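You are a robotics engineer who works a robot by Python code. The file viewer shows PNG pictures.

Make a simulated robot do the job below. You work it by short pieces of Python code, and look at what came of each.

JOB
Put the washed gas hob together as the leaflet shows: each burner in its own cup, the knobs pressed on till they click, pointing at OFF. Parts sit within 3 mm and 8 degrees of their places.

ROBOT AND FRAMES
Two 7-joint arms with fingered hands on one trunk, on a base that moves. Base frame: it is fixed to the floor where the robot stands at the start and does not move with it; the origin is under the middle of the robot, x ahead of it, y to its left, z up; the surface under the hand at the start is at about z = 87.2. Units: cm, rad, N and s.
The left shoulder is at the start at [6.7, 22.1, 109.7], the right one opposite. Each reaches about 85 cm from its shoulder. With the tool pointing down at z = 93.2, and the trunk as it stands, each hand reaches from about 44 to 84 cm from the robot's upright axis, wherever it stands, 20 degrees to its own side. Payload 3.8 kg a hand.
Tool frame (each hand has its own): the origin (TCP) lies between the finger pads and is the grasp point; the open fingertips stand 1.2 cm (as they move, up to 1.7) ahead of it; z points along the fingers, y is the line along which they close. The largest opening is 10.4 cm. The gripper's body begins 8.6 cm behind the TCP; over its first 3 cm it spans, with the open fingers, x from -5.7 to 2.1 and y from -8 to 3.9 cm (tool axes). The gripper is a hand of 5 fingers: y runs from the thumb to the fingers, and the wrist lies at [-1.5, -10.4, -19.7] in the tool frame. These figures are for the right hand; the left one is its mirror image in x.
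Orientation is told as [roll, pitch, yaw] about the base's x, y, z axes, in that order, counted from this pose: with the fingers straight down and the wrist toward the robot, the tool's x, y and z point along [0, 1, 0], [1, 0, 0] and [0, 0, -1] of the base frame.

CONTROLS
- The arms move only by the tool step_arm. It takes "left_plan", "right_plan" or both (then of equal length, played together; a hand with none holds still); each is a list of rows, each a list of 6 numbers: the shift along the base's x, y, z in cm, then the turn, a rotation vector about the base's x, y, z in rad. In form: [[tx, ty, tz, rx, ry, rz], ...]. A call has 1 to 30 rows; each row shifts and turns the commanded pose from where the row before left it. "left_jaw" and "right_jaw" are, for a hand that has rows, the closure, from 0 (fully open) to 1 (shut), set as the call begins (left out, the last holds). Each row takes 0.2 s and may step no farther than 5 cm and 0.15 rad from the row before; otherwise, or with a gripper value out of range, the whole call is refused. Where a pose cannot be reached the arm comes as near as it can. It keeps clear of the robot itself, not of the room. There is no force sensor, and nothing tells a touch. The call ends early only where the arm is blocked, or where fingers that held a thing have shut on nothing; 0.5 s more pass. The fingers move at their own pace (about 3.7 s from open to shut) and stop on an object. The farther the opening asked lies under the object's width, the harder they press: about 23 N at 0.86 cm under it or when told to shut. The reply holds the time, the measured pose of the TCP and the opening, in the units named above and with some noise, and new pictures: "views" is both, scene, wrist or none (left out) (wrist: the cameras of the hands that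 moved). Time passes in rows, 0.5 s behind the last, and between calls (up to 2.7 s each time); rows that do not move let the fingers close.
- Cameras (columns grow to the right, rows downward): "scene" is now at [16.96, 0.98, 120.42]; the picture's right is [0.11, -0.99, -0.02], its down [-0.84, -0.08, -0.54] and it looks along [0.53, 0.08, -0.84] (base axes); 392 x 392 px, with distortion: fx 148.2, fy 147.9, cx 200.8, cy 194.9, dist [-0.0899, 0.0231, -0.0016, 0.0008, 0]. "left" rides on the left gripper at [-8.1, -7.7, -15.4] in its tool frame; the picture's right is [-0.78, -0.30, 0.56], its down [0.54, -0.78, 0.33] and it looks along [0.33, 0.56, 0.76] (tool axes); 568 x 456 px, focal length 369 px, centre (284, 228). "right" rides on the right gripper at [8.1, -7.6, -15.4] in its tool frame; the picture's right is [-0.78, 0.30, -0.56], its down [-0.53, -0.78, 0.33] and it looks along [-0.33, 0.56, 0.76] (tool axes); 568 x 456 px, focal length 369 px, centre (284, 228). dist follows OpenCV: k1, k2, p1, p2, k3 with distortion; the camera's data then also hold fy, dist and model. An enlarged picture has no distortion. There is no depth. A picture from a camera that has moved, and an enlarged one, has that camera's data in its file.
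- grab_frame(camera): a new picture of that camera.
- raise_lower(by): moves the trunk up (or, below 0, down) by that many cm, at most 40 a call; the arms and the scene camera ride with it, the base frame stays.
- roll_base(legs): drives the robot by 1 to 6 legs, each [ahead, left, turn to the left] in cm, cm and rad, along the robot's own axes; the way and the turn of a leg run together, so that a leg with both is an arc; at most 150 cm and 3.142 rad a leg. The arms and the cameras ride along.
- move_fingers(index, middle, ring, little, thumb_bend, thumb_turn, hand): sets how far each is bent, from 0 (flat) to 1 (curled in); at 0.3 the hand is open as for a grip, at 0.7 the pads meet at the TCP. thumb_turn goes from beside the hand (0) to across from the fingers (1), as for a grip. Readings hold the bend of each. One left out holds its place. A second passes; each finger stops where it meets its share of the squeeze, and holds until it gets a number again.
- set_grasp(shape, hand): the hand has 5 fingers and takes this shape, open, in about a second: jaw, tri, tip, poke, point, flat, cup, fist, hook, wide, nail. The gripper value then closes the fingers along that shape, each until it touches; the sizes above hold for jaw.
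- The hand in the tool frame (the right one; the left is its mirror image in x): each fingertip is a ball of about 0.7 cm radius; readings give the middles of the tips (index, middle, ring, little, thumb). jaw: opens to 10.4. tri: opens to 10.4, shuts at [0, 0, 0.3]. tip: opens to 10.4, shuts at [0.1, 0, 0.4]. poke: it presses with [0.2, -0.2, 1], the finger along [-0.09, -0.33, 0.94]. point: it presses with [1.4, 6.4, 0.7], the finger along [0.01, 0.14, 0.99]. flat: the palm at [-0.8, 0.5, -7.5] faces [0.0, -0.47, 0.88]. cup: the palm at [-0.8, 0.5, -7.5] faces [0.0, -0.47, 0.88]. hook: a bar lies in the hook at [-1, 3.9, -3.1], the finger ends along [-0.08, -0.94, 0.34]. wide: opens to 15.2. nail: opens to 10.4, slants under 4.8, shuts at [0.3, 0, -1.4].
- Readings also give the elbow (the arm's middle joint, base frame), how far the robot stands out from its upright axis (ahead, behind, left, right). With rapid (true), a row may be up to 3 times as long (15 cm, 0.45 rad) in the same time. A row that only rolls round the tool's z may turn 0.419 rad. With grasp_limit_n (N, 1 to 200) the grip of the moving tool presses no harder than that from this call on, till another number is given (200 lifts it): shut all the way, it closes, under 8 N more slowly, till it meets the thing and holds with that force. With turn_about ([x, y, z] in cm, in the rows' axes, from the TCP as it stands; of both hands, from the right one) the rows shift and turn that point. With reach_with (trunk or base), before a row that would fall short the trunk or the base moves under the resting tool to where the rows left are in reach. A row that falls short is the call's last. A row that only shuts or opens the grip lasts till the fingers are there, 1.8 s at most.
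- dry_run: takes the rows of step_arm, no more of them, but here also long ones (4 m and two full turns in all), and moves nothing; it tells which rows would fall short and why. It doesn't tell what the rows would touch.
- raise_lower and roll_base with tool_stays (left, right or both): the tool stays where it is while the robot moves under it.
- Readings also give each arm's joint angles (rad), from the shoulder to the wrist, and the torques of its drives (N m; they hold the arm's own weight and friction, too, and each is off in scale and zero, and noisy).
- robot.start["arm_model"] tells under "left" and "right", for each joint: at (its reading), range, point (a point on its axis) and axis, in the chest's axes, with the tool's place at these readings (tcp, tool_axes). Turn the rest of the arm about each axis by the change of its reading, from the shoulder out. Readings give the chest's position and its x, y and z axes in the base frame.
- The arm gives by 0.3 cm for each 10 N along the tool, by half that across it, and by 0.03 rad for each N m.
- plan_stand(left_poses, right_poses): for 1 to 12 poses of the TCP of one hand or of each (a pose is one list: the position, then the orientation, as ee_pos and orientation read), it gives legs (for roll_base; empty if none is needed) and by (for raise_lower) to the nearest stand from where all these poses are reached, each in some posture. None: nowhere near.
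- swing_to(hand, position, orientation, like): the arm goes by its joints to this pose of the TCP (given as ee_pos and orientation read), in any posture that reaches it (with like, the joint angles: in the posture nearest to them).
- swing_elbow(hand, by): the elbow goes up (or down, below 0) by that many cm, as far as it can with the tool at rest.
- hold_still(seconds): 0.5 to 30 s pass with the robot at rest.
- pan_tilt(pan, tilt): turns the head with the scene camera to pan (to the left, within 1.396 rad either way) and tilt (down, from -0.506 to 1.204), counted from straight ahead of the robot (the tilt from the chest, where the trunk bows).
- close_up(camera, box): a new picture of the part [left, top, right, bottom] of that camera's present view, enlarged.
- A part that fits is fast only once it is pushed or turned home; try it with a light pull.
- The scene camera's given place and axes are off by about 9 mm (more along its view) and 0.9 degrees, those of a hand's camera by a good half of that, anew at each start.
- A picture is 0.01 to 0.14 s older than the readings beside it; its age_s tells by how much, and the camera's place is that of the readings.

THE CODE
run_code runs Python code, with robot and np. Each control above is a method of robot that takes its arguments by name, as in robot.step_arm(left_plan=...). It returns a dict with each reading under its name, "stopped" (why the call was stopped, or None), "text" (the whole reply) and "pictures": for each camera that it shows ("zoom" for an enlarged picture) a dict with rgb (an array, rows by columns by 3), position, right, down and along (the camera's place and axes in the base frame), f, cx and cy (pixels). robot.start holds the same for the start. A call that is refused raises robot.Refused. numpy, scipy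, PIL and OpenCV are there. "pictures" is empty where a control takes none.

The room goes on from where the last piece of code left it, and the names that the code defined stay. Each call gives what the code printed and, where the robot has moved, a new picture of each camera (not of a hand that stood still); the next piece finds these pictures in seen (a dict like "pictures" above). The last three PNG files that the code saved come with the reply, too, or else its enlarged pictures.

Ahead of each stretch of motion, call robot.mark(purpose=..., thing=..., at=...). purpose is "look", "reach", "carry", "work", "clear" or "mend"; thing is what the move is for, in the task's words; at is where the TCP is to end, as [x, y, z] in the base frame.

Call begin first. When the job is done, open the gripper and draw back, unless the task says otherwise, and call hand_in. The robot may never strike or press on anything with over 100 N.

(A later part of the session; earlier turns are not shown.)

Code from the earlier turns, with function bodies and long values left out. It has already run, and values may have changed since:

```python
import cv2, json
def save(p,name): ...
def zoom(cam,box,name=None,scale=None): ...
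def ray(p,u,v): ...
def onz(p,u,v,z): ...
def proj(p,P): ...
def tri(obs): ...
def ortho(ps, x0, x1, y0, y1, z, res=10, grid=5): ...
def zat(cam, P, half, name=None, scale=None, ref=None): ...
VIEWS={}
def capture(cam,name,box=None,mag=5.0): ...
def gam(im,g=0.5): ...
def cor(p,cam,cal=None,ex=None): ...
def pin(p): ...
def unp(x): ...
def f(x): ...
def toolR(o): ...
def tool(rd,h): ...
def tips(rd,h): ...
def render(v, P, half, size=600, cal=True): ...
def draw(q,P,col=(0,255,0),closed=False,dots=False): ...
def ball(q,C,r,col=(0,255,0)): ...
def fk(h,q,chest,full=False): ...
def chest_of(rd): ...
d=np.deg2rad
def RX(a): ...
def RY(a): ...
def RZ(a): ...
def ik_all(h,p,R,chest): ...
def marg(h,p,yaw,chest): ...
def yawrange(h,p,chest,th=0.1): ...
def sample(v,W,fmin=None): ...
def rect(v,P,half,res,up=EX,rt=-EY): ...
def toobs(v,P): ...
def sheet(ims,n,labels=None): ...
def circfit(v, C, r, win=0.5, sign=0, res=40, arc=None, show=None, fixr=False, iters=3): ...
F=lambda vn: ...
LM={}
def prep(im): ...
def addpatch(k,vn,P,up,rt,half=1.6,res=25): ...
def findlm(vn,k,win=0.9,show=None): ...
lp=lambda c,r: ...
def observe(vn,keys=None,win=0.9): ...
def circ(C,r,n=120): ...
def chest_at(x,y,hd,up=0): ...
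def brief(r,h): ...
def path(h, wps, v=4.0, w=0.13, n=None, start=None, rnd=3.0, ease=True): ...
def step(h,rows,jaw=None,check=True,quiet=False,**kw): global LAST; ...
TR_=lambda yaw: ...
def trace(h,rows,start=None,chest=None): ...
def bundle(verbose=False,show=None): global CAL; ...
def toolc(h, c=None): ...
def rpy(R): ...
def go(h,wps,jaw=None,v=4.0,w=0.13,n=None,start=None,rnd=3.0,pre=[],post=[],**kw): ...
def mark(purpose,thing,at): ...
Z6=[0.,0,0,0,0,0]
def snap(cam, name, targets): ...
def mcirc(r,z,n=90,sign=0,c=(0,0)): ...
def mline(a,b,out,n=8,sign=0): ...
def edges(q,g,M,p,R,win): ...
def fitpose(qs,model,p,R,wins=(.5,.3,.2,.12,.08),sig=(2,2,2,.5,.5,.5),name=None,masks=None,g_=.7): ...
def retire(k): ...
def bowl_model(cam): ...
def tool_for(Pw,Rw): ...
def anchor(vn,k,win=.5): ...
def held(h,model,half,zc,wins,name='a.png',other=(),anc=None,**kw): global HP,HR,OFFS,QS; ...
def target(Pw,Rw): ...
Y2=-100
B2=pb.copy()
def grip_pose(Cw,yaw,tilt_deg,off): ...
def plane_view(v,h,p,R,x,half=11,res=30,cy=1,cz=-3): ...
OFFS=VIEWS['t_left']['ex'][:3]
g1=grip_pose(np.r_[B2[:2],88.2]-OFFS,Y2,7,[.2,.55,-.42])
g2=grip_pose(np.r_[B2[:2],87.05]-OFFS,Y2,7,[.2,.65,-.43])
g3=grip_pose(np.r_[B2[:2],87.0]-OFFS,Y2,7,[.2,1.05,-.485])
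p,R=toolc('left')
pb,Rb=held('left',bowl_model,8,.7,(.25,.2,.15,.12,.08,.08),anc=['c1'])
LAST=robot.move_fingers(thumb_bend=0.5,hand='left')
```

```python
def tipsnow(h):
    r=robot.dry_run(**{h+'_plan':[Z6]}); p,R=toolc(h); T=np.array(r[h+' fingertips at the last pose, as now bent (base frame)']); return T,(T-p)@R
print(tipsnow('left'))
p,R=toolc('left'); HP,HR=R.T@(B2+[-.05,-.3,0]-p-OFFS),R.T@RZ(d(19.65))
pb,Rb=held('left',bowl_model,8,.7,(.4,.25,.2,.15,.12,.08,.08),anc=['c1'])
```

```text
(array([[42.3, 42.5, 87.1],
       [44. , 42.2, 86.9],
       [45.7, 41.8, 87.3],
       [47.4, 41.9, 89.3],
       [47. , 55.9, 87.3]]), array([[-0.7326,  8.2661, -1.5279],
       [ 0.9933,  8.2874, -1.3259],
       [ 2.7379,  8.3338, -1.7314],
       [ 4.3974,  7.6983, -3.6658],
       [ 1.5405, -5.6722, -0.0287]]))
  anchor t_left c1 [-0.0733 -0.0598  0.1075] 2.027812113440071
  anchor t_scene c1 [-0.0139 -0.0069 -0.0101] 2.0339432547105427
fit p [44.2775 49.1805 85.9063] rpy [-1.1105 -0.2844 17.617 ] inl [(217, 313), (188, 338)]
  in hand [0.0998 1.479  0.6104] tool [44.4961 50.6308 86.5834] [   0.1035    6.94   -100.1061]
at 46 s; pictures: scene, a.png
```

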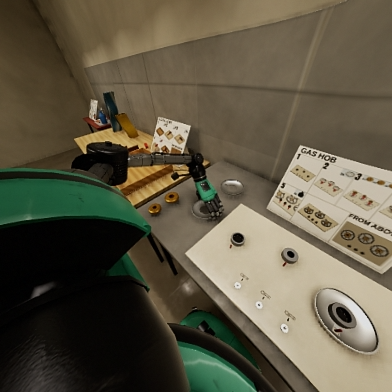

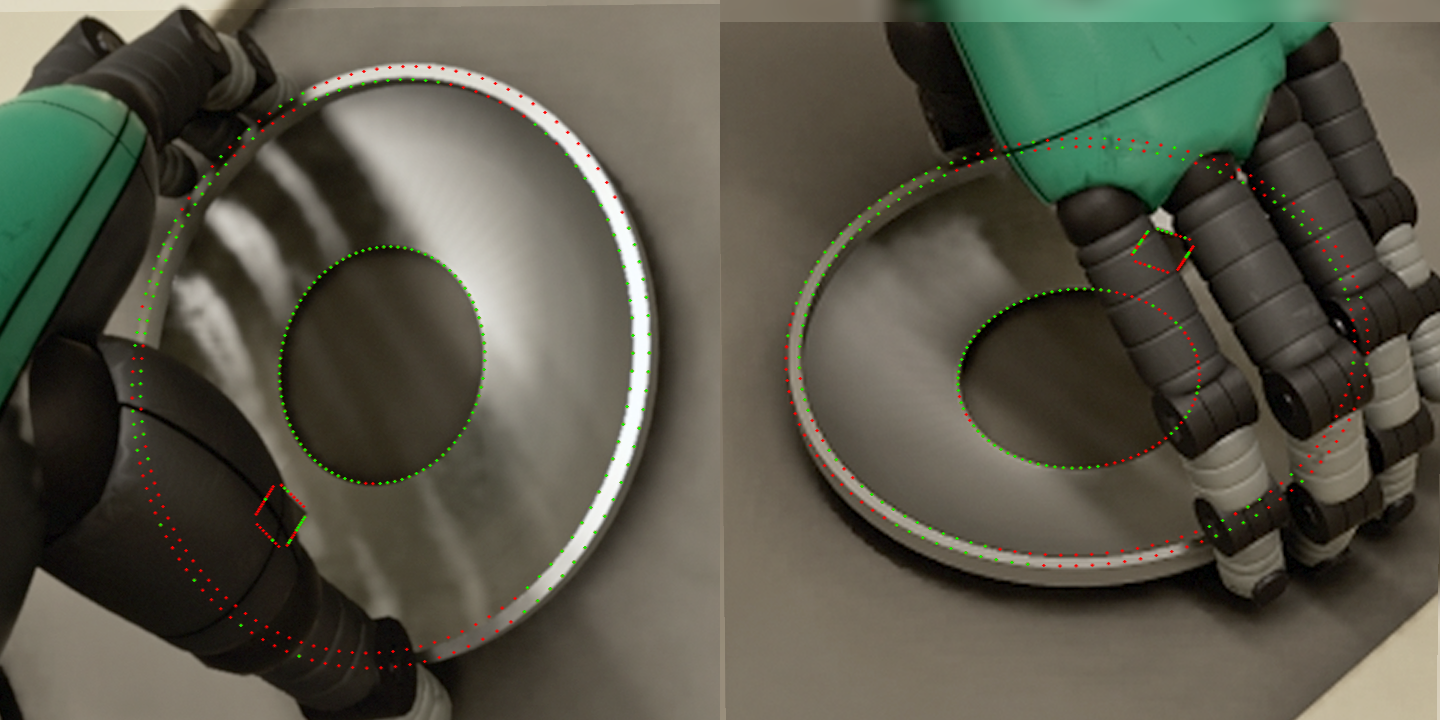

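```python
LAST=robot.move_fingers(thumb_bend=0.2,thumb_turn=1.0,hand='left'); brief(LAST,'left')
if abs(LAST['left_fingertips'][4][0])<0.6:
    LAST=robot.move_fingers(thumb_bend=0.5,thumb_turn=1.0,hand='left'); brief(LAST,'left')
    print(tipsnow('left'))
    pb,Rb=held('left',bowl_model,8,.7,(.4,.25,.2,.15,.12,.08,.08),anc=None)
```

```text
t 46.4 stopped None | base [1.61, 7.94, 0.003] chest [0.41, 8.02, 124.98]
left [44.5, 50.38, 86.63] [   0.      6.88 -100.1 ] gap 13.66 fingers [0.14, 0.16, 0.13, 0.0, 0.28, 0.97]
  tips [[-0.58, 8.31, -1.52], [1.12, 8.34, -1.31], [2.83, 8.31, -1.68], [4.63, 7.72, -3.67], [-0.26, -6.94, -0.22]]
  q [1.283, 1.196, -1.637, 1.23, 2.122, -1.295, -1.897] tq [11.93, 3.46, 6.79, -0.66, 0.52, -0.16, -0.02] elbow [17.36, 56.2, 120.23]
t 47.6 stopped None | base [1.61, 7.94, 0.003] chest [0.4, 8.02, 124.98]
left [44.5, 50.38, 86.63] [   0.      6.88 -100.1 ] gap 13.03 fingers [0.14, 0.16, 0.13, 0.0, 0.28, 0.97]
  tips [[-0.58, 8.31, -1.52], [1.12, 8.34, -1.31], [2.83, 8.31, -1.68], [4.49, 7.7, -3.74], [0.03, -6.19, 0.04]]
  q [1.283, 1.196, -1.637, 1.23, 2.122, -1.295, -1.897] tq [11.57, 3.51, 6.76, -0.79, 0.49, -0.15, -0.01] elbow [17.36, 56.2, 120.23]
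(array([[42.3, 42.5, 87.1],
       [44. , 42.2, 86.9],
       [45.7, 41.8, 87.3],
       [47.4, 41.9, 89.3],
       [45.5, 56.7, 87.3]]), array([[-0.7516,  8.2407, -1.5288],
       [ 0.9743,  8.2614, -1.3269],
       [ 2.7189,  8.3076, -1.7323],
       [ 4.3782,  7.6726, -3.6671],
       [-0.0992, -6.219 ,  0.0242]]))
fit p [44.4171 49.2356 85.832 ] rpy [-0.8126 -0.2747 17.4878] inl [(231, 300), (212, 339)]
  in hand [0.1454 1.4415 0.5745] tool [44.5123 50.602  86.5756] [   0.1005    6.9137 -100.1201]
at 48 s; pictures: scene, left, a.png
```

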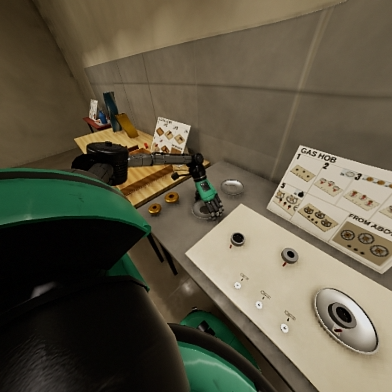

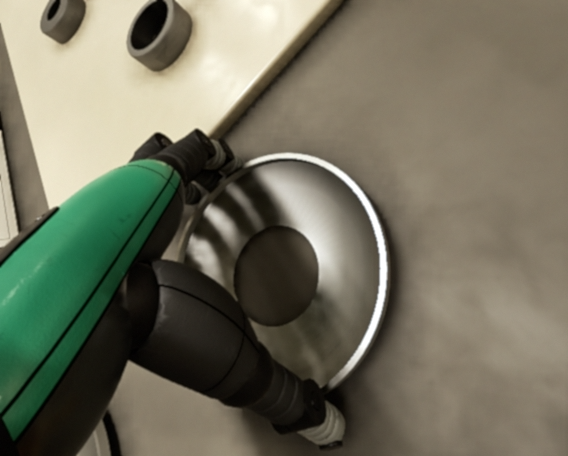

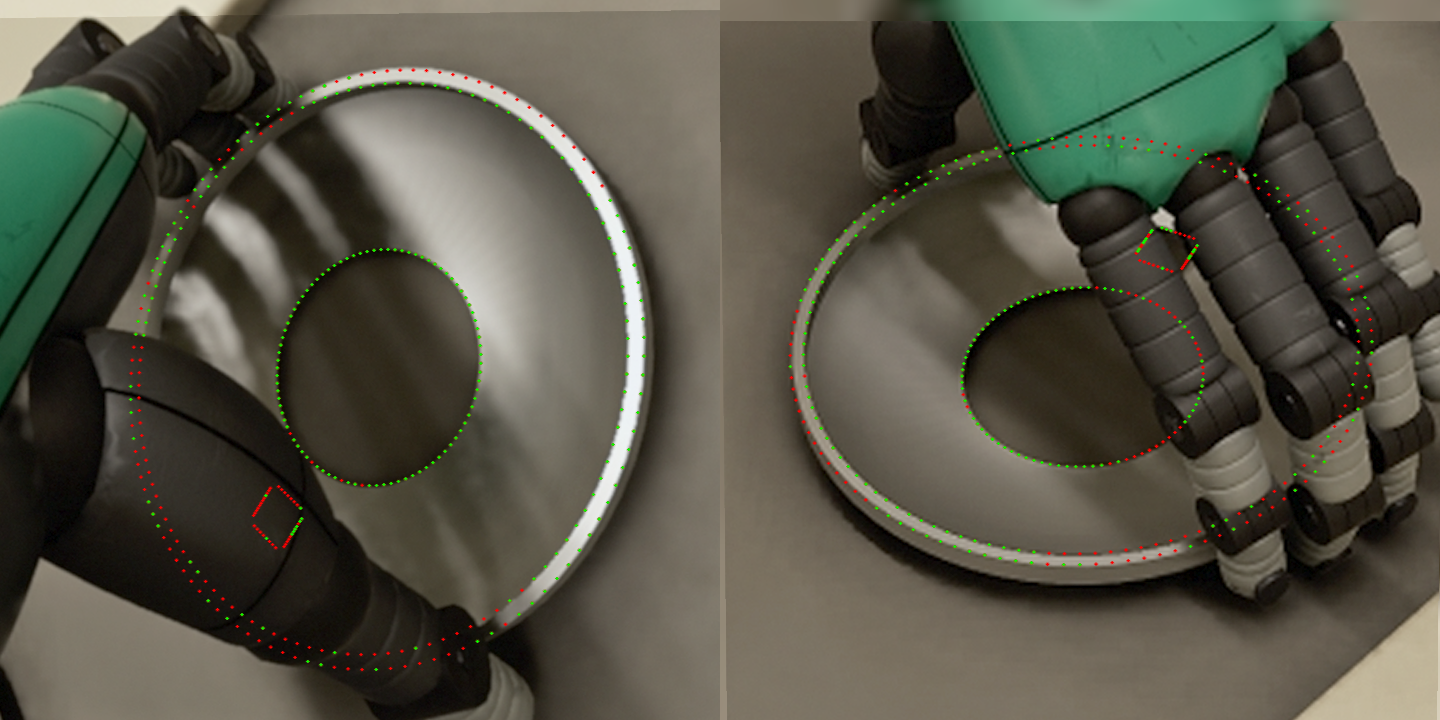

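```python
T,_=tipsnow('left'); ims=[]
for cam in('left','scene'):
    for Pt in (T[4],T[0]):
        q=render(snap(cam,'t_'+cam,[(Pt,3)]),Pt,2.5,600); q['rgb']=gam(q['rgb'],.5); ball(q,Pt,.7); draw(q,circ(pb+[0,0,1.36],6.41,200),(255,0,0),dots=True); ims.append(q['rgb'])
save(sheet(ims,2),'a.png')
```

```text
at 48 s; pictures: scene, a.png
```

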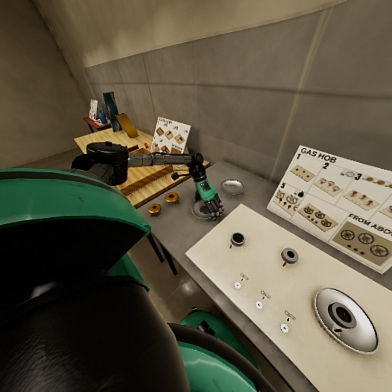

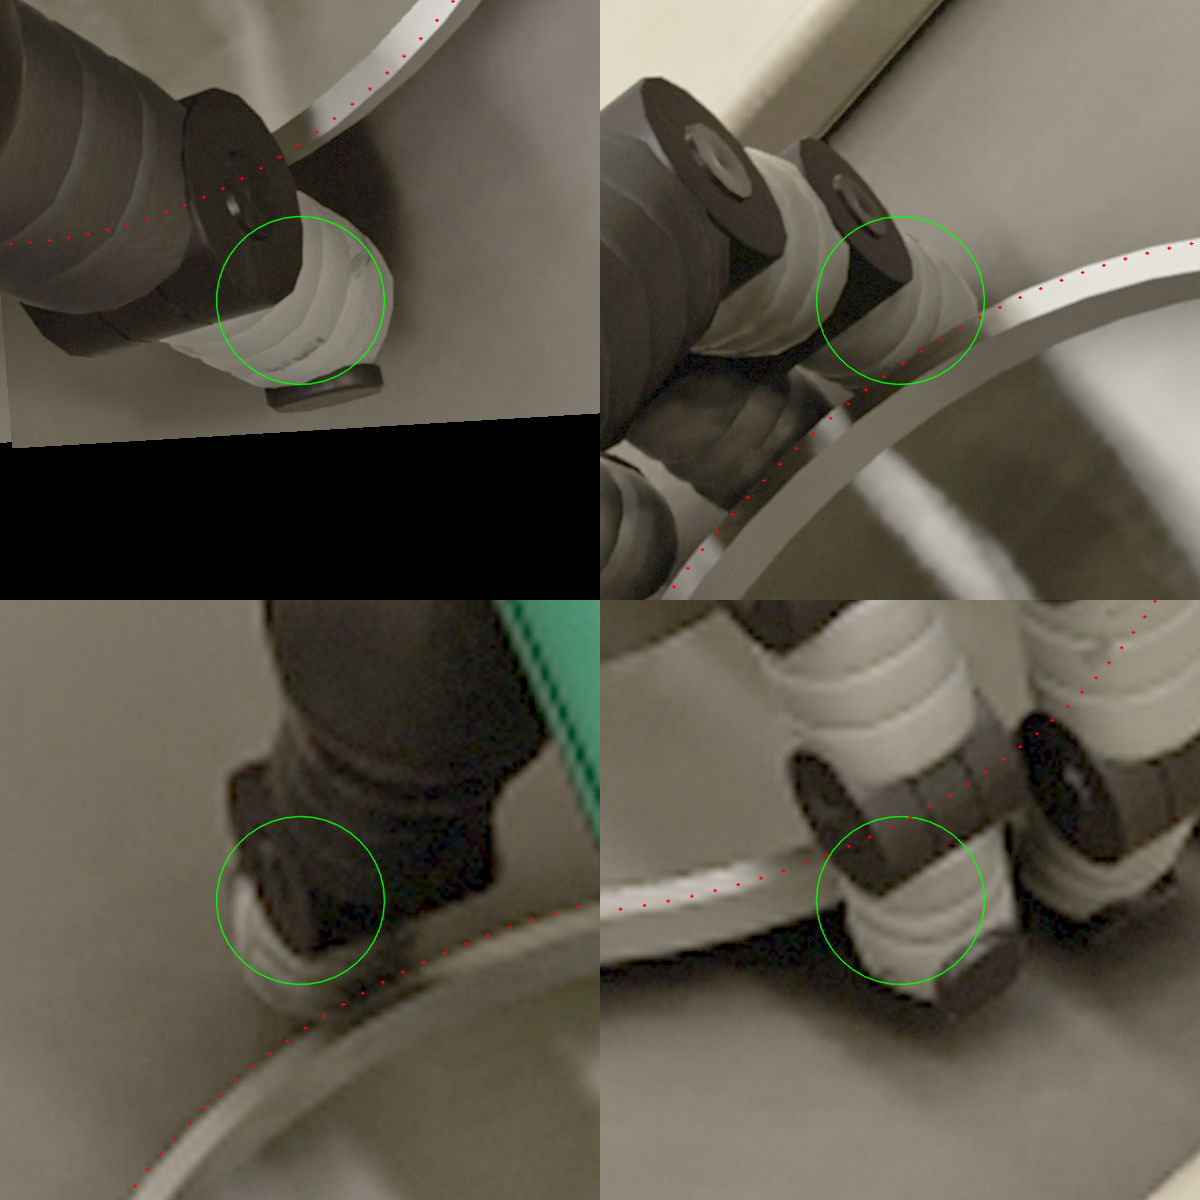

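```python
step('left',[[0,0,-0.1,0,0,0]],grasp_limit_n=20)
LAST=robot.move_fingers(thumb_bend=0.6,hand='left'); brief(LAST,'left')
print(tipsnow('left'))
pb,Rb=held('left',bowl_model,8,.7,(.25,.2,.15,.12,.08,.08),anc=None)
```

```text
t 48.0 stopped None | base [1.61, 7.94, 0.003] chest [0.41, 8.02, 124.98]
left [44.51, 50.37, 86.62] [   0.      6.88 -100.1 ] gap 13.0 fingers [0.14, 0.16, 0.13, 0.0, 0.29, 0.99]
  tips [[-0.58, 8.31, -1.52], [1.12, 8.34, -1.31], [2.83, 8.31, -1.68], [4.49, 7.7, -3.74], [0.22, -6.1, 0.08]]
  q [1.283, 1.196, -1.637, 1.23, 2.122, -1.295, -1.897] tq [11.52, 3.47, 6.7, -1.01, 0.53, -0.06, -0.08] elbow [17.36, 56.2, 120.23]
["left joints allow a turn about the tool's z of: [1.571, -1.222]"]
t 49.2 stopped None | base [1.61, 7.94, 0.003] chest [0.41, 7.98, 124.98]
left [44.67, 50.53, 86.69] [   0.17    7.1  -100.21] gap 12.52 fingers [0.11, 0.14, 0.13, 0.0, 0.1, 1.0]
  tips [[-0.63, 8.56, -1.71], [1.06, 8.41, -1.38], [2.83, 8.31, -1.68], [4.49, 7.7, -3.74], [-0.17, -5.36, 0.31]]
  q [1.286, 1.197, -1.635, 1.234, 2.117, -1.293, -1.892] tq [10.43, 3.51, 5.22, -0.95, 0.37, -0.51, 0.05] elbow [17.36, 56.2, 120.23]
(array([[42.3, 42.1, 87.1],
       [44. , 42. , 86.8],
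       [45.7, 41.8, 87.2],
       [47.4, 41.9, 89.2],
       [45.3, 55.9, 86.8]]), array([[-0.7853,  8.426 , -1.4858],
       [ 0.9041,  8.2638, -1.1549],
       [ 2.6146,  8.1118, -1.5308],
       [ 4.2795,  7.4667, -3.4574],
       [-0.2751, -5.5385,  0.5789]]))
fit p [44.4079 48.8797 85.9371] rpy [-0.2815  1.1702 24.2041] inl [(128, 265), (141, 301)]
  in hand [0.0846 1.5816 0.5531] tool [44.5865 50.3717 86.6831] [   0.2726    7.1827 -100.1546]
at 49 s; pictures: scene, left, a.png
```

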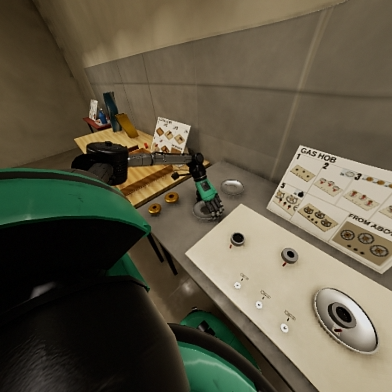

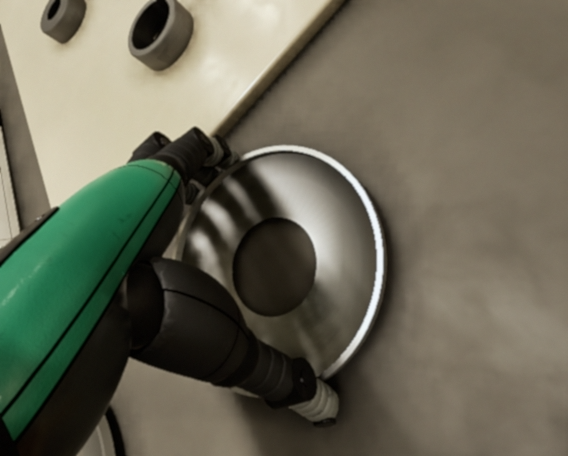

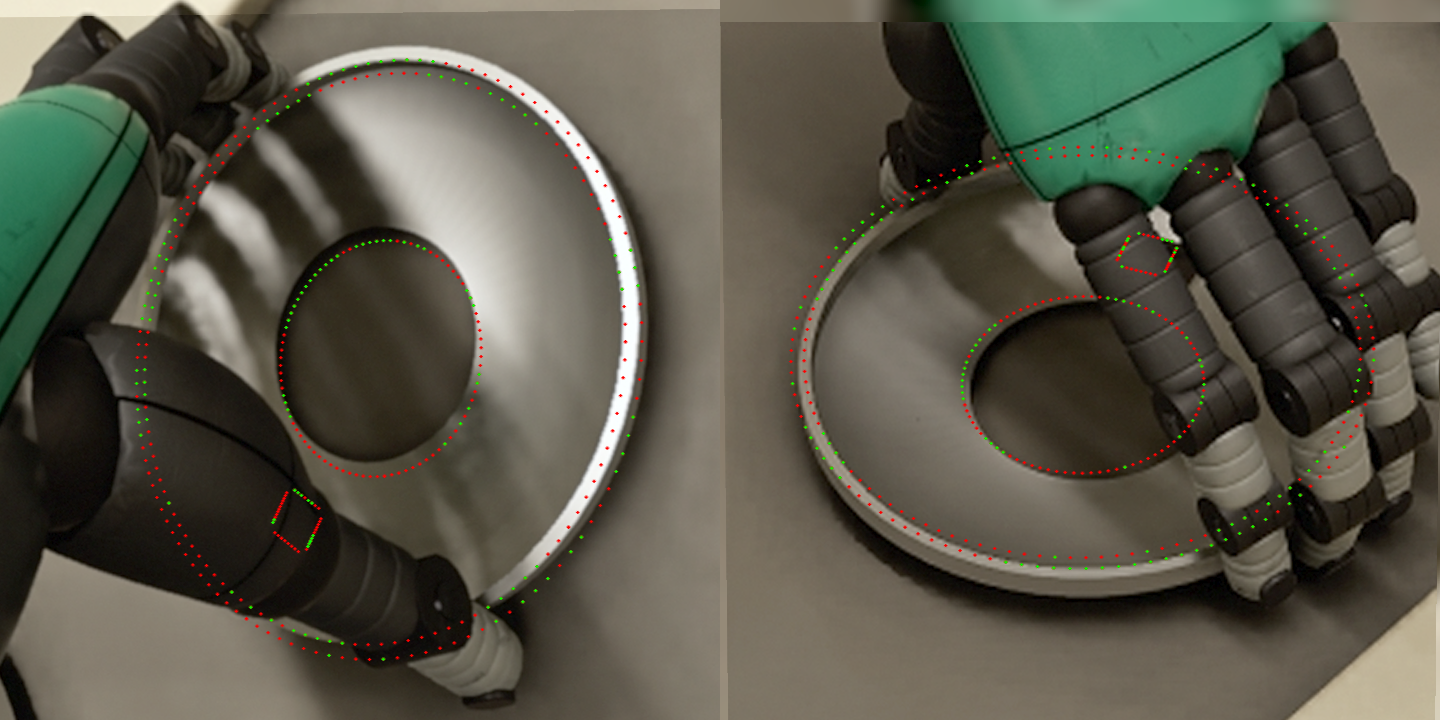

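```python
def thumb_view(v,h,tip,x_off=0.85):
    p,R=toolc(h,v['full']); sg=-1 if h=='left' else 1; ex=v.pop('ex',None)
    im,_,_=rect(v,p+R@[tip[0]+sg*x_off,-4.5,-2.5],5,40,-R[:,2],R[:,1]); im=gam(im,.45); n=200
    if ex is not None: v['ex']=ex
    cv2.circle(im,(int(n+(tip[1]+4.5)*40),int(n+(tip[2]+2.5)*40)),28,(0,255,0),1); return im
T,Tt=tipsnow('left'); print(Tt)
v=snap('left','t_th',[(T[4]+[0,0,1],4.5)])
save(sheet([thumb_view(VIEWS['l0'],'left',[0,-5.88,.23]),thumb_view(VIEWS['t1'],'left',[-.17,-6.89,-.41]),thumb_view(v,'left',[-.17,-5.36,.31])],3),'b.png')
HP=HP+[0,.35,0]
pb,Rb=held('left',bowl_model,8,.7,(.25,.2,.15,.12,.08,.08),anc=None)
```

```text
[[-0.7853  8.426  -1.4858]
 [ 0.9041  8.2638 -1.1549]
 [ 2.6146  8.1118 -1.5308]
 [ 4.2795  7.4667 -3.4574]
 [-0.2751 -5.5385  0.5789]]
fit p [44.2929 48.5859 86.0086] rpy [-0.8585  0.7982 26.0474] inl [(263, 317), (159, 330)]
  in hand [0.0237 1.8797 0.4431] tool [44.5865 50.3717 86.6831] [   0.2726    7.1827 -100.1546]
at 49 s; pictures: scene, b.png, a.png
```

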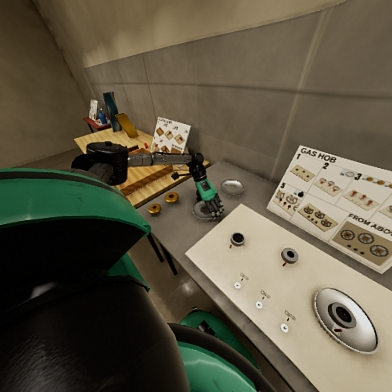

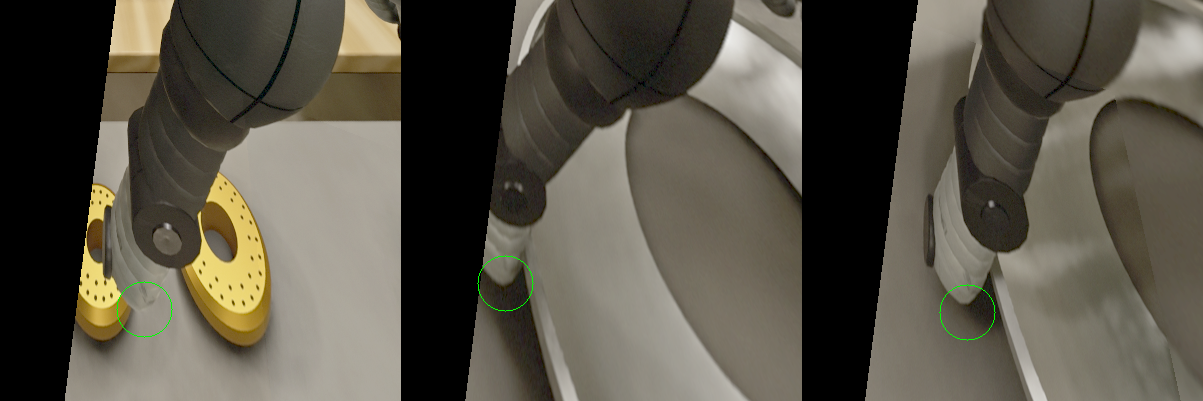

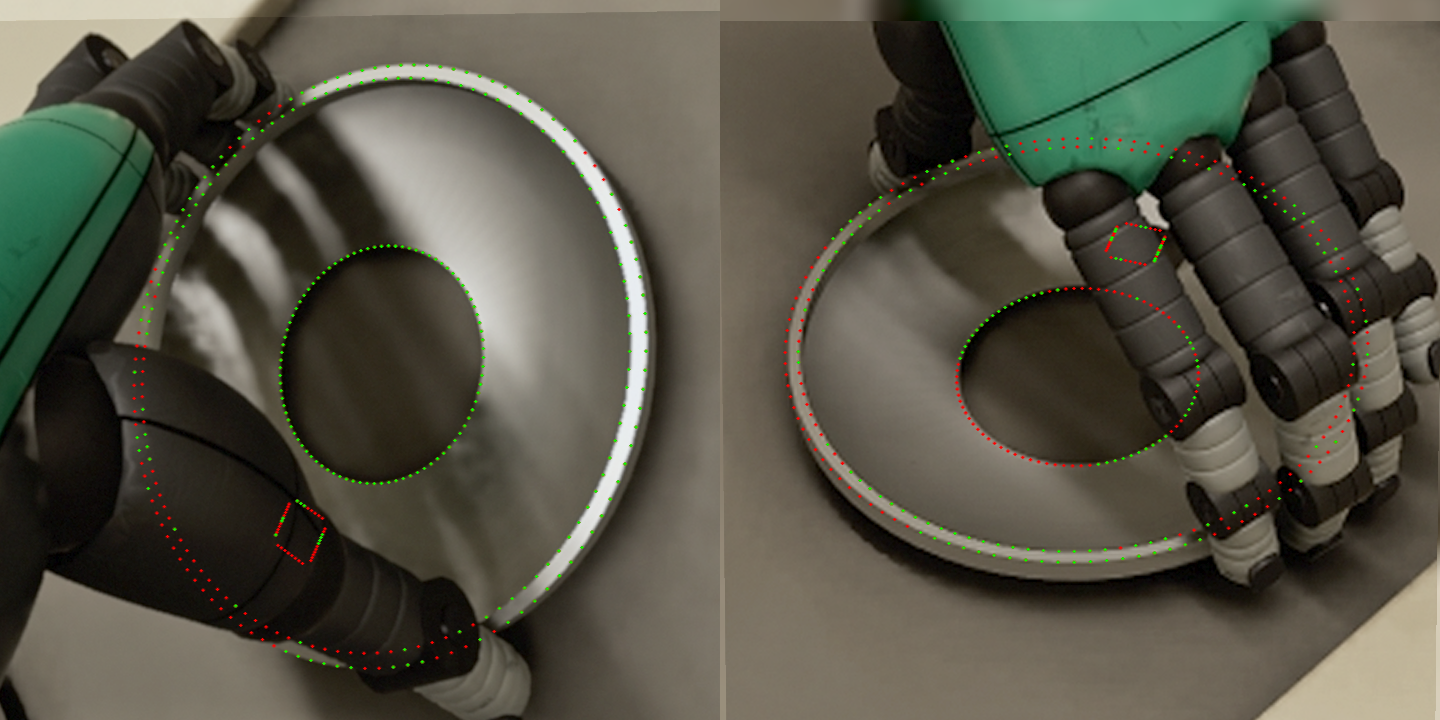

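```python
p,R=toolc('left'); HR=R.T@RZ(d(19.0))
mark('carry','drip bowl to the rear cup',[47.0,9.9,87.9])
step('left',[[0,0,.3,0,0,0],[0,0,.5,0,0,0],[0,0,.5,0,0,0],[0,0,.3,0,0,0]])
pb,Rb=held('left',bowl_model,8,.7,(.3,.2,.15,.12,.08,.08),anc=None,sig=(2,2,2,.5,.5,.0005))
print(tipsnow('left')[0]-pb)
```

```text
t 50.4 stopped None | base [1.61, 7.94, 0.003] chest [0.41, 8.03, 124.98]
left [44.41, 50.66, 87.95] [   0.      6.99 -100.1 ] gap 10.12 fingers [0.17, 0.17, 0.13, 0.0, 0.33, 0.98]
  tips [[-0.55, 7.92, -1.22], [1.07, 8.11, -1.17], [2.83, 8.31, -1.68], [4.49, 7.7, -3.74], [-0.91, -3.59, 0.59]]
  q [1.304, 1.22, -1.623, 1.258, 2.11, -1.321, -1.873] tq [11.37, 3.28, 6.99, -0.98, 0.63, -0.15, -0.03] elbow [16.89, 56.31, 120.6]
["left joints allow a turn about the tool's z of: [1.571, -1.222]"]
fit p [44.2143 48.6812 87.3491] rpy [-2.3119 -0.4079 19.0878] inl [(77, 182), (128, 278)]
  in hand [-0.0165  2.0169  0.4665] tool [44.5715 50.5929 88.0588] [  -0.0108    7.0247 -100.097 ]
[[-1.7143 -5.7812  1.0509]
 [-0.2143 -6.2812  0.9509]
 [ 1.4857 -6.8812  1.4509]
 [ 3.1857 -6.7812  3.4509]
 [-0.0143  5.7188  0.4509]]
at 50 s; pictures: scene, left, a.png
```

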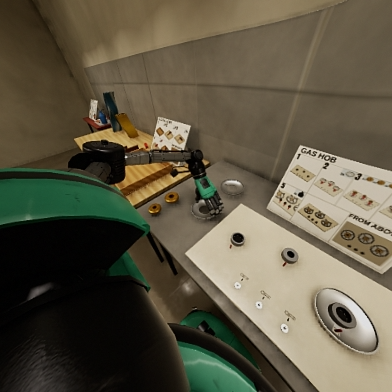

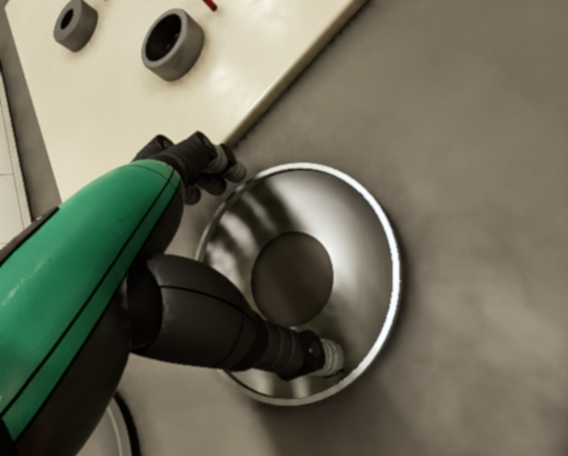

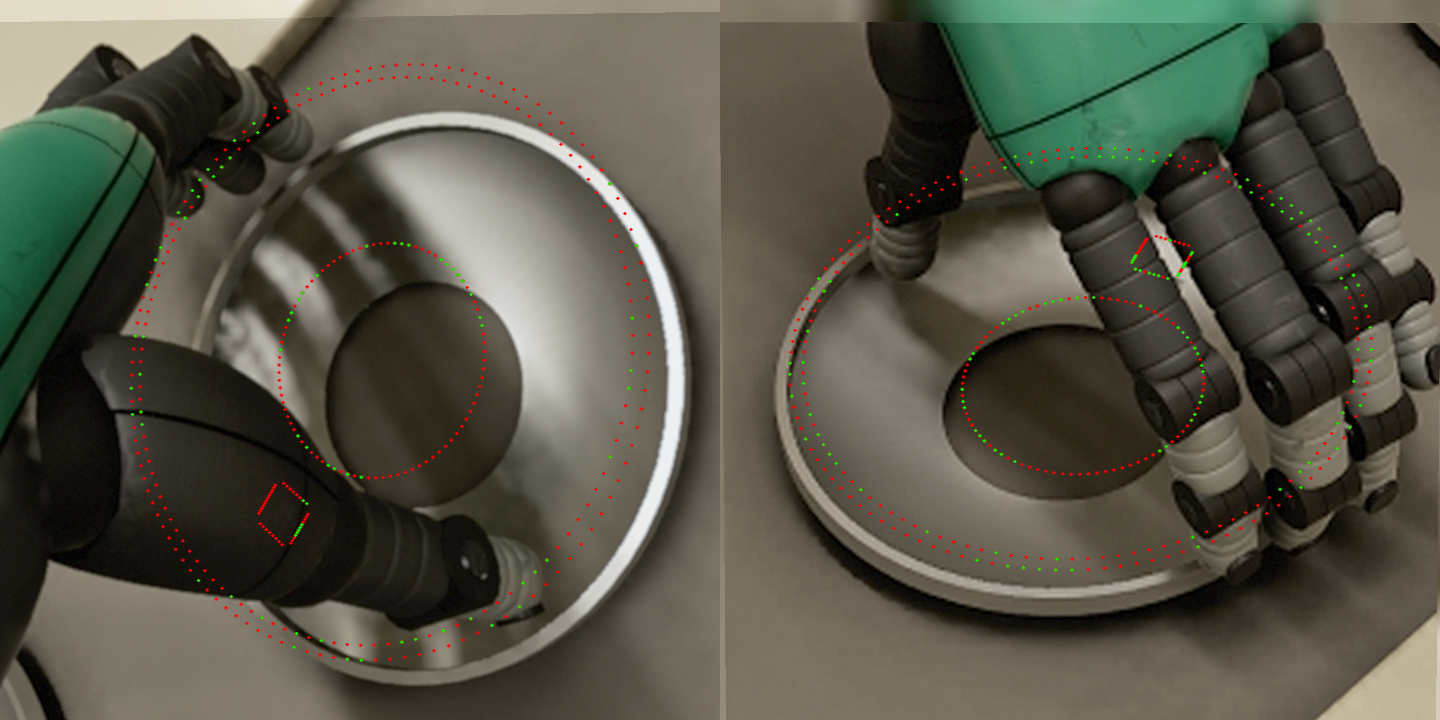

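```python
mark('mend','middle drip bowl',[43.8,48.8,86.4])
step('left',[[0,0,.7,0,0,0],[0,0,.7,0,0,0]],quiet=True)
LAST=robot.set_grasp(shape='wide',hand='left'); brief(LAST,'left')
def locate_bowl(C,ang):
    C=np.r_[C[:2],86.7]
    for cam in('left','scene'): snap(cam,'t_'+cam,[(C,8),(LM['c1']['P'],3.2)])
    anchor('t_scene','c1')
    s=circfit(VIEWS['t_left'],np.r_[C[:2],86.1],2.7,1.2,0); print(s)
    QS=[render(VIEWS['t_'+cam],C,8,720) for cam in('left','scene')]
    a=fitpose(QS[:1],bowl_model,np.r_[s[0][:2],85.97],RZ(d(ang)),wins=(.3,.2,.15,.12,.08,.08),sig=(2,2,2,.003,.003,.5),name='a.png')
    b=fitpose(QS[1:],bowl_model,np.r_[s[0][:2],85.97],a[1],wins=(.3,.2,.15,.12,.08,.08),sig=(2,2,.003,.003,.003,.05),name='b.png')
    return a
pb,Rb=locate_bowl([44.3,48.8],19)
```

```text
t 52.3 stopped None | base [1.61, 7.94, 0.003] chest [0.41, 8.02, 124.98]
left [44.38, 50.66, 89.53] [   0.      6.93 -100.1 ] gap 15.18 wide [0.14, 0.16, 0.13, 0.0, 0.0, 1.0]
  tips [[-0.6, 8.24, -1.36], [1.08, 8.31, -1.31], [2.83, 8.31, -1.68], [4.49, 7.7, -3.74], [0.02, -8.35, -1.5]]
  q [1.321, 1.239, -1.607, 1.283, 2.101, -1.346, -1.852] tq [11.63, 3.34, 7.1, -0.28, 0.56, -0.13, 0.01] elbow [15.81, 56.78, 121.13]
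  anchor t_scene c1 [-0.0169 -0.005  -0.0113] 2.034119764866582
(array([44.226 , 49.4876, 86.1   ]), np.float64(2.6835901003246723), np.float64(1.0), np.float64(0.007166872497592277))
fit p [44.2328 49.4768 85.9226] rpy [-0.0304  0.0956 19.235 ] inl [(329, 346)]
fit p [44.1383 49.3158 85.9706] rpy [ 0.0616 -0.1424 16.021 ] inl [(265, 338)]
at 52 s; pictures: scene, left, a.png, b.png
```

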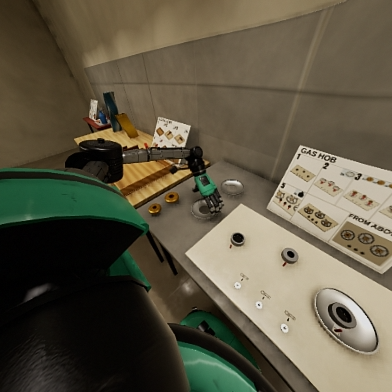

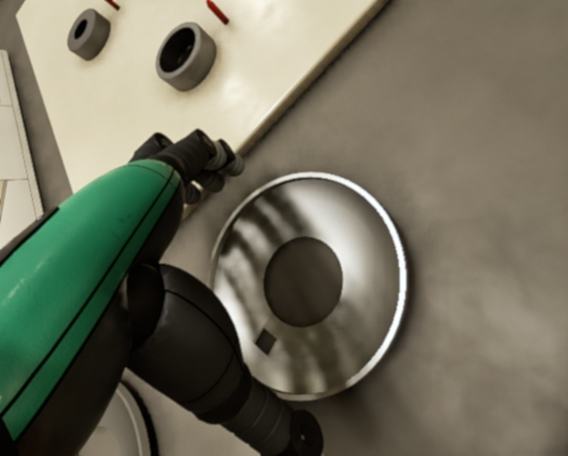

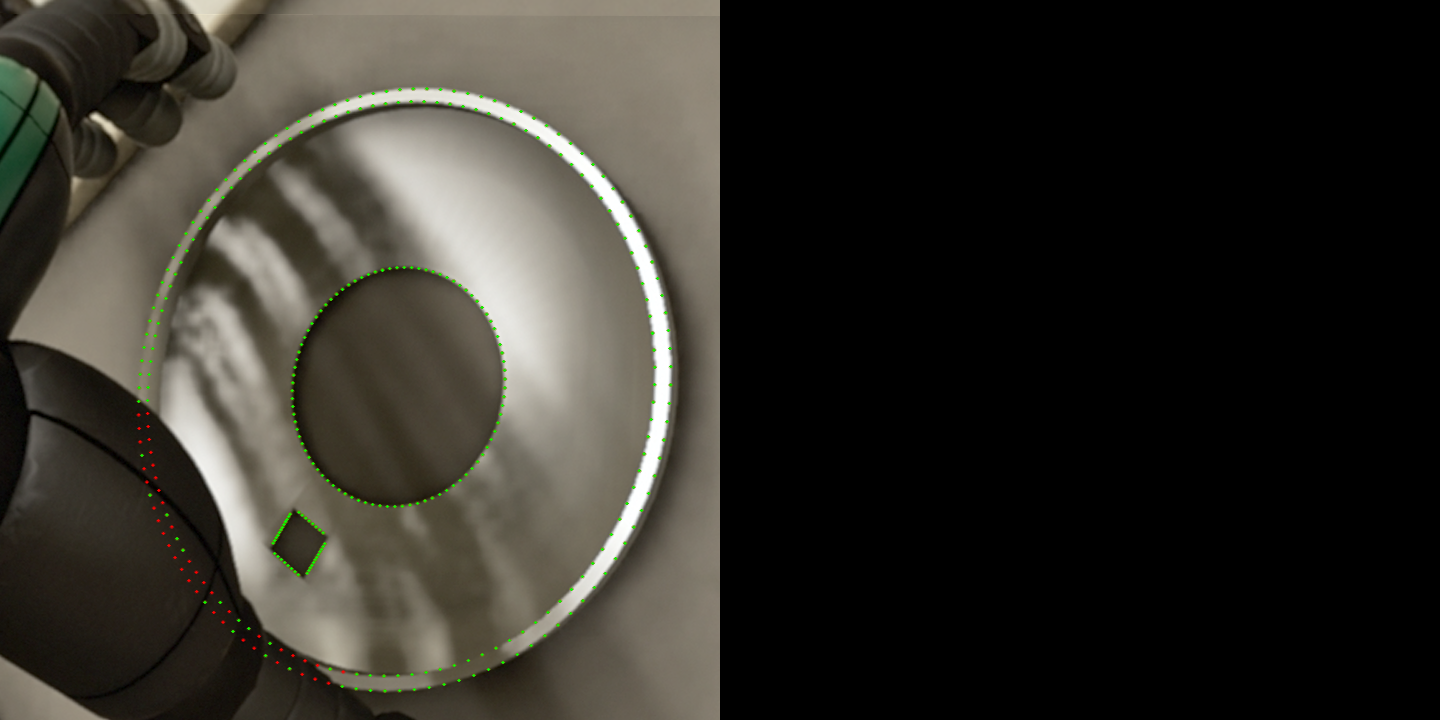

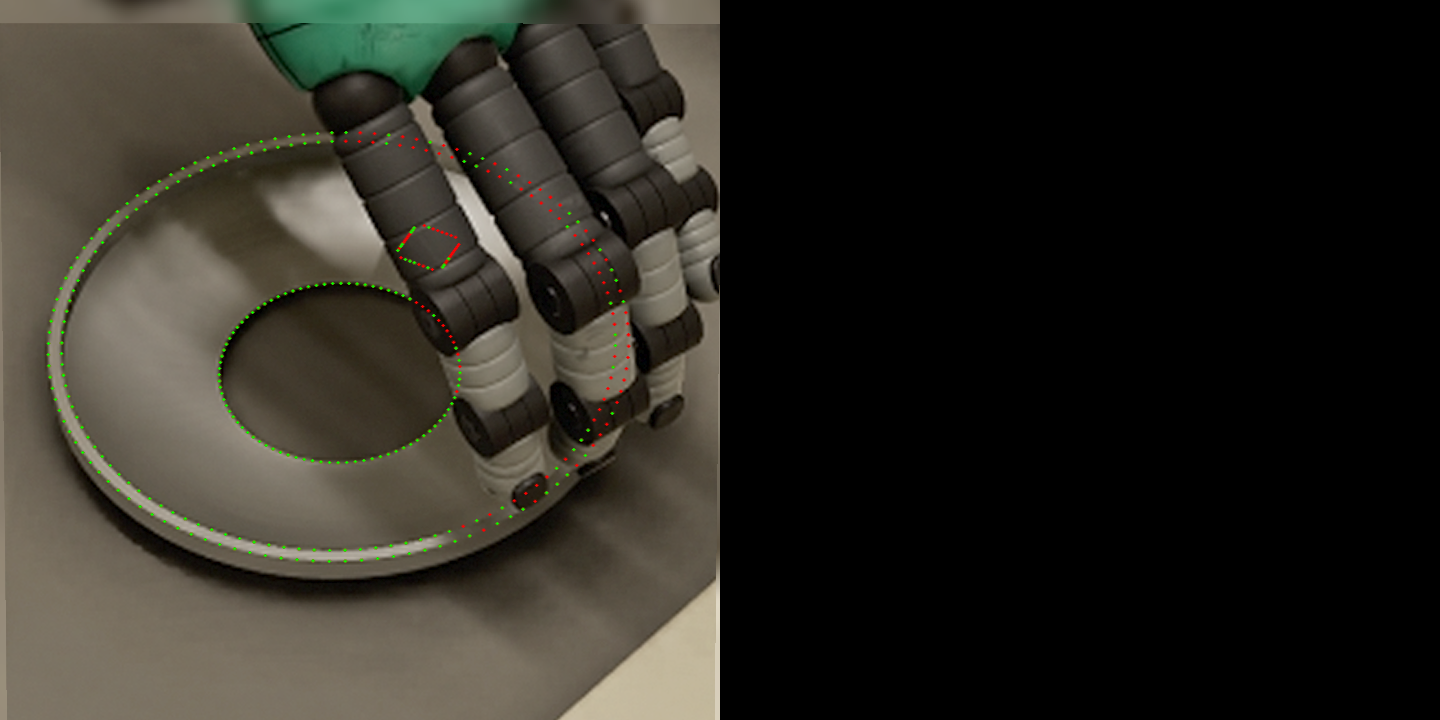

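```python
B2=pb.copy()
g=grip_pose(B2,Y2,-1.2,[.4,-.1,.58]); g1=grip_pose(B2+[0,0,1.3],Y2,-1.2,[.4,-.1,.58])
go('left',[g1,g],v=1.0,w=.06,rnd=.4)
p,R=toolc('left'); HP,HR=R.T@(B2-p),R.T@RZ(d(19.2))
def handonly(h,model,half,zc,wins,name='a.png',**kw):
    global HP,HR
    c=robot.grab_frame(camera=h)['pictures'][h]; p,R=toolc(h,c); pb=p+R@HP; Rb=R@HR; C=pb+Rb@[0,0,zc]
    q=render(snap(h,'t_'+h,[(C,half)]),C,half,720); pb,Rb=fitpose([q],model,pb,Rb,wins=wins,name=name,**kw); HP,HR=R.T@(pb-p),R.T@Rb; print('  in hand',HP); return pb,Rb
pb,Rb=handonly('left',bowl_model,8,.7,(.25,.2,.15,.12,.08,.08),sig=(2,2,2,.003,.003,.003))
```

```text
t 53.8 stopped None | base [1.61, 7.94, 0.003] chest [0.41, 8.02, 125.01]
left [43.74, 49.43, 86.61] [  -0.17   -0.86 -100.21] gap 15.18 wide [0.14, 0.16, 0.13, 0.0, 0.0, 1.0]
  tips [[-0.6, 8.24, -1.36], [1.08, 8.31, -1.31], [2.83, 8.31, -1.68], [4.52, 7.81, -3.81], [0.02, -8.38, -1.5]]
  q [1.257, 1.175, -1.642, 1.15, 2.272, -1.356, -1.993] tq [11.47, 4.63, 6.74, -0.6, 0.53, -0.21, 0.03] elbow [17.56, 55.84, 119.52]
["left joints allow a turn about the tool's z of: [1.396, -1.222]"]
  toolc [43.7867 49.2952 86.5841] [  -0.2381   -1.0853 -100.2342] err [-0.0368 -0.1646  0.0795]
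fit p [44.1737 49.3322 85.988 ] rpy [-0.1077  0.0828 19.106 ] inl [(284, 311)]
  in hand [ 0.3767 -0.1164  0.5924]
at 54 s; pictures: scene, left, a.png
```

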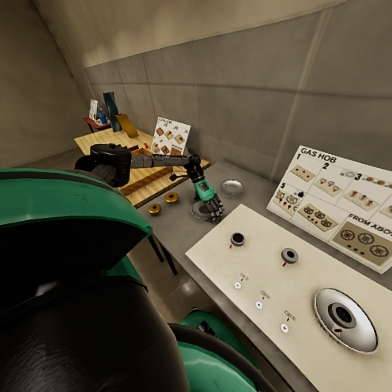

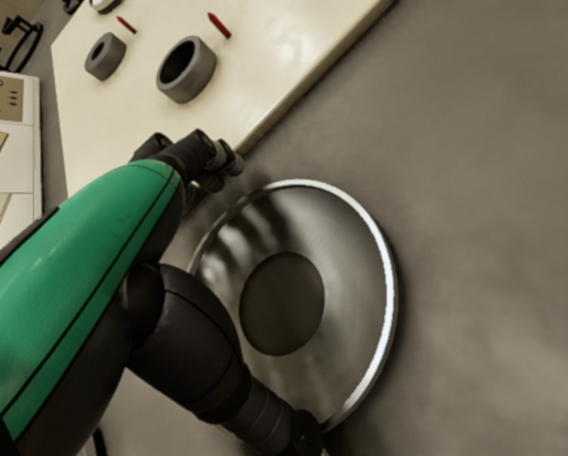

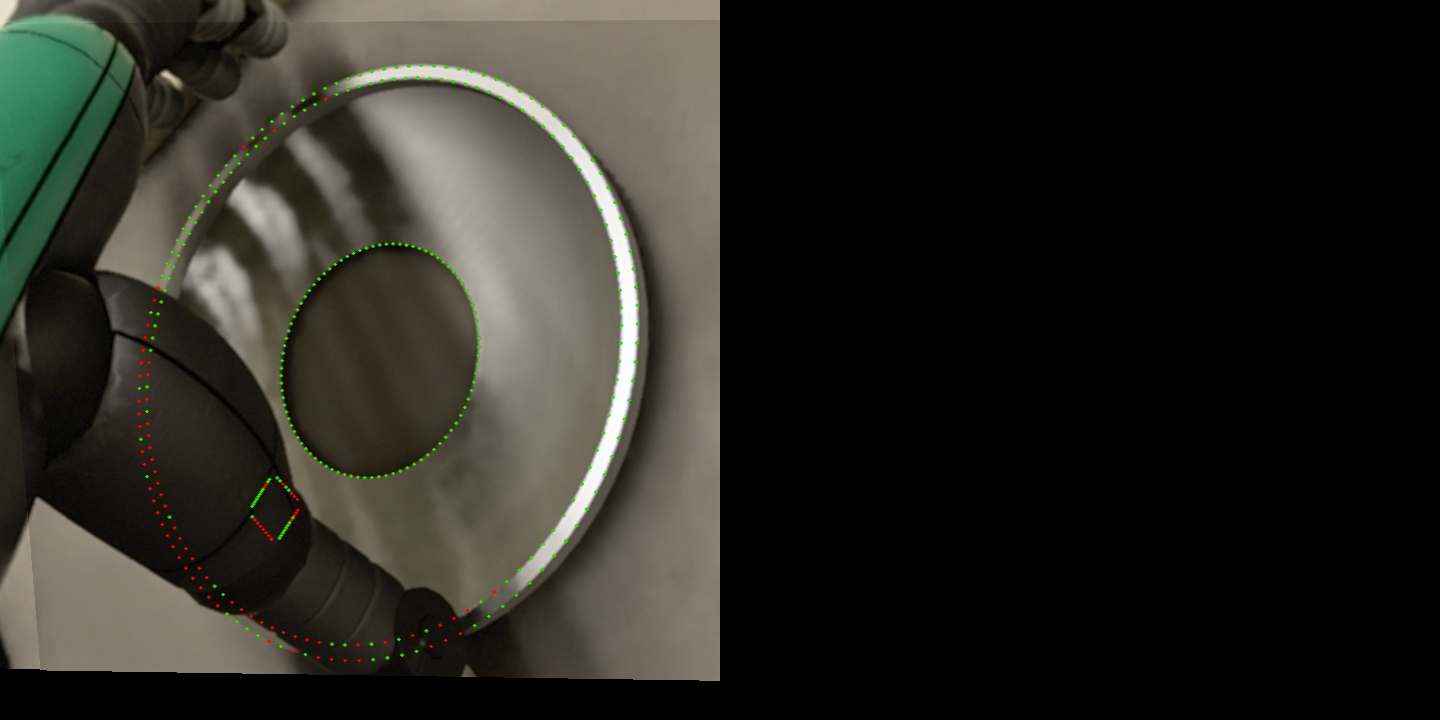

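```python
step('left',[Z6]*2,jaw=1.0,grasp_limit_n=12)
pb,Rb=handonly('left',bowl_model,8,.7,(.3,.2,.15,.12,.08,.08),sig=(2,2,2,.3,.3,.0003),name='b.png')
def rel_tips(h,pb,Rb):
    p,R=toolc(h); T=(p+np.array(LAST[h+'_fingertips'])@R.T-pb)@Rb; print('  tips r,z in part:',np.round(np.c_[np.hypot(T[:,0],T[:,1]),T[:,2]],2).tolist())
rel_tips('left',pb,Rb)
mark('carry','drip bowl to the rear cup',[48.3,11.4,87.8])
step('left',[[0,0,.3,0,0,0],[0,0,.5,0,0,0],[0,0,.5,0,0,0],[0,0,.3,0,0,0]])
pb,Rb=handonly('left',bowl_model,8,.7,(.3,.2,.15,.12,.08,.08),sig=(2,2,2,.3,.3,.0003)); rel_tips('left',pb,Rb)
```

```text
t 55.8 stopped None | base [1.61, 7.94, 0.003] chest [0.38, 7.99, 125.01]
left [43.71, 49.33, 86.56] [  -0.06   -0.97 -100.21] gap 12.29 wide [0.26, 0.25, 0.27, 0.31, 0.0, 0.97]
  tips [[-0.64, 6.86, -0.26], [1.03, 6.83, -0.15], [2.77, 6.38, -0.2], [4.2, 5.55, -1.87], [-0.05, -7.02, -0.4]]
  q [1.257, 1.176, -1.642, 1.154, 2.272, -1.356, -1.991] tq [11.36, 4.29, 6.34, -1.23, 0.4, -0.19, -0.06] elbow [17.56, 55.84, 119.52]
["left joints allow a turn about the tool's z of: [1.396, -1.222]"]
fit p [44.1204 49.2707 86.0096] rpy [-0.1081  0.0458 19.1867] inl [(260, 302)]
  in hand [ 0.3863 -0.0799  0.6804]
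  tips r,z in part: [[7.0, 1.05], [6.93, 0.94], [6.87, 0.97], [6.77, 2.63], [6.97, 0.97]]
t 57.1 stopped None | base [1.61, 7.94, 0.003] chest [0.41, 8.04, 125.01]
left [43.79, 49.35, 88.25] [  -0.17   -0.86 -100.21] gap 12.26 wide [0.25, 0.25, 0.27, 0.28, 0.0, 0.97]
  tips [[-0.64, 6.86, -0.26], [1.09, 6.87, -0.07], [2.75, 6.5, -0.18], [4.33, 5.86, -1.94], [0.01, -6.88, -0.41]]
  q [1.279, 1.203, -1.627, 1.19, 2.257, -1.377, -1.96] tq [12.28, 4.06, 6.79, -0.83, 0.7, -0.32, 0.0] elbow [16.74, 56.22, 120.28]
["left joints allow a turn about the tool's z of: [1.396, -1.222]"]
fit p [44.3066 49.4204 87.2896] rpy [-0.6616 -1.4696 19.1697] inl [(242, 289)]
  in hand [ 0.45   -0.0158  0.7308]
  tips r,z in part: [[6.94, 1.16], [6.9, 0.92], [6.9, 0.97], [7.04, 2.67], [6.9, 1.02]]
at 57 s; pictures: scene, left, b.png, a.png
```

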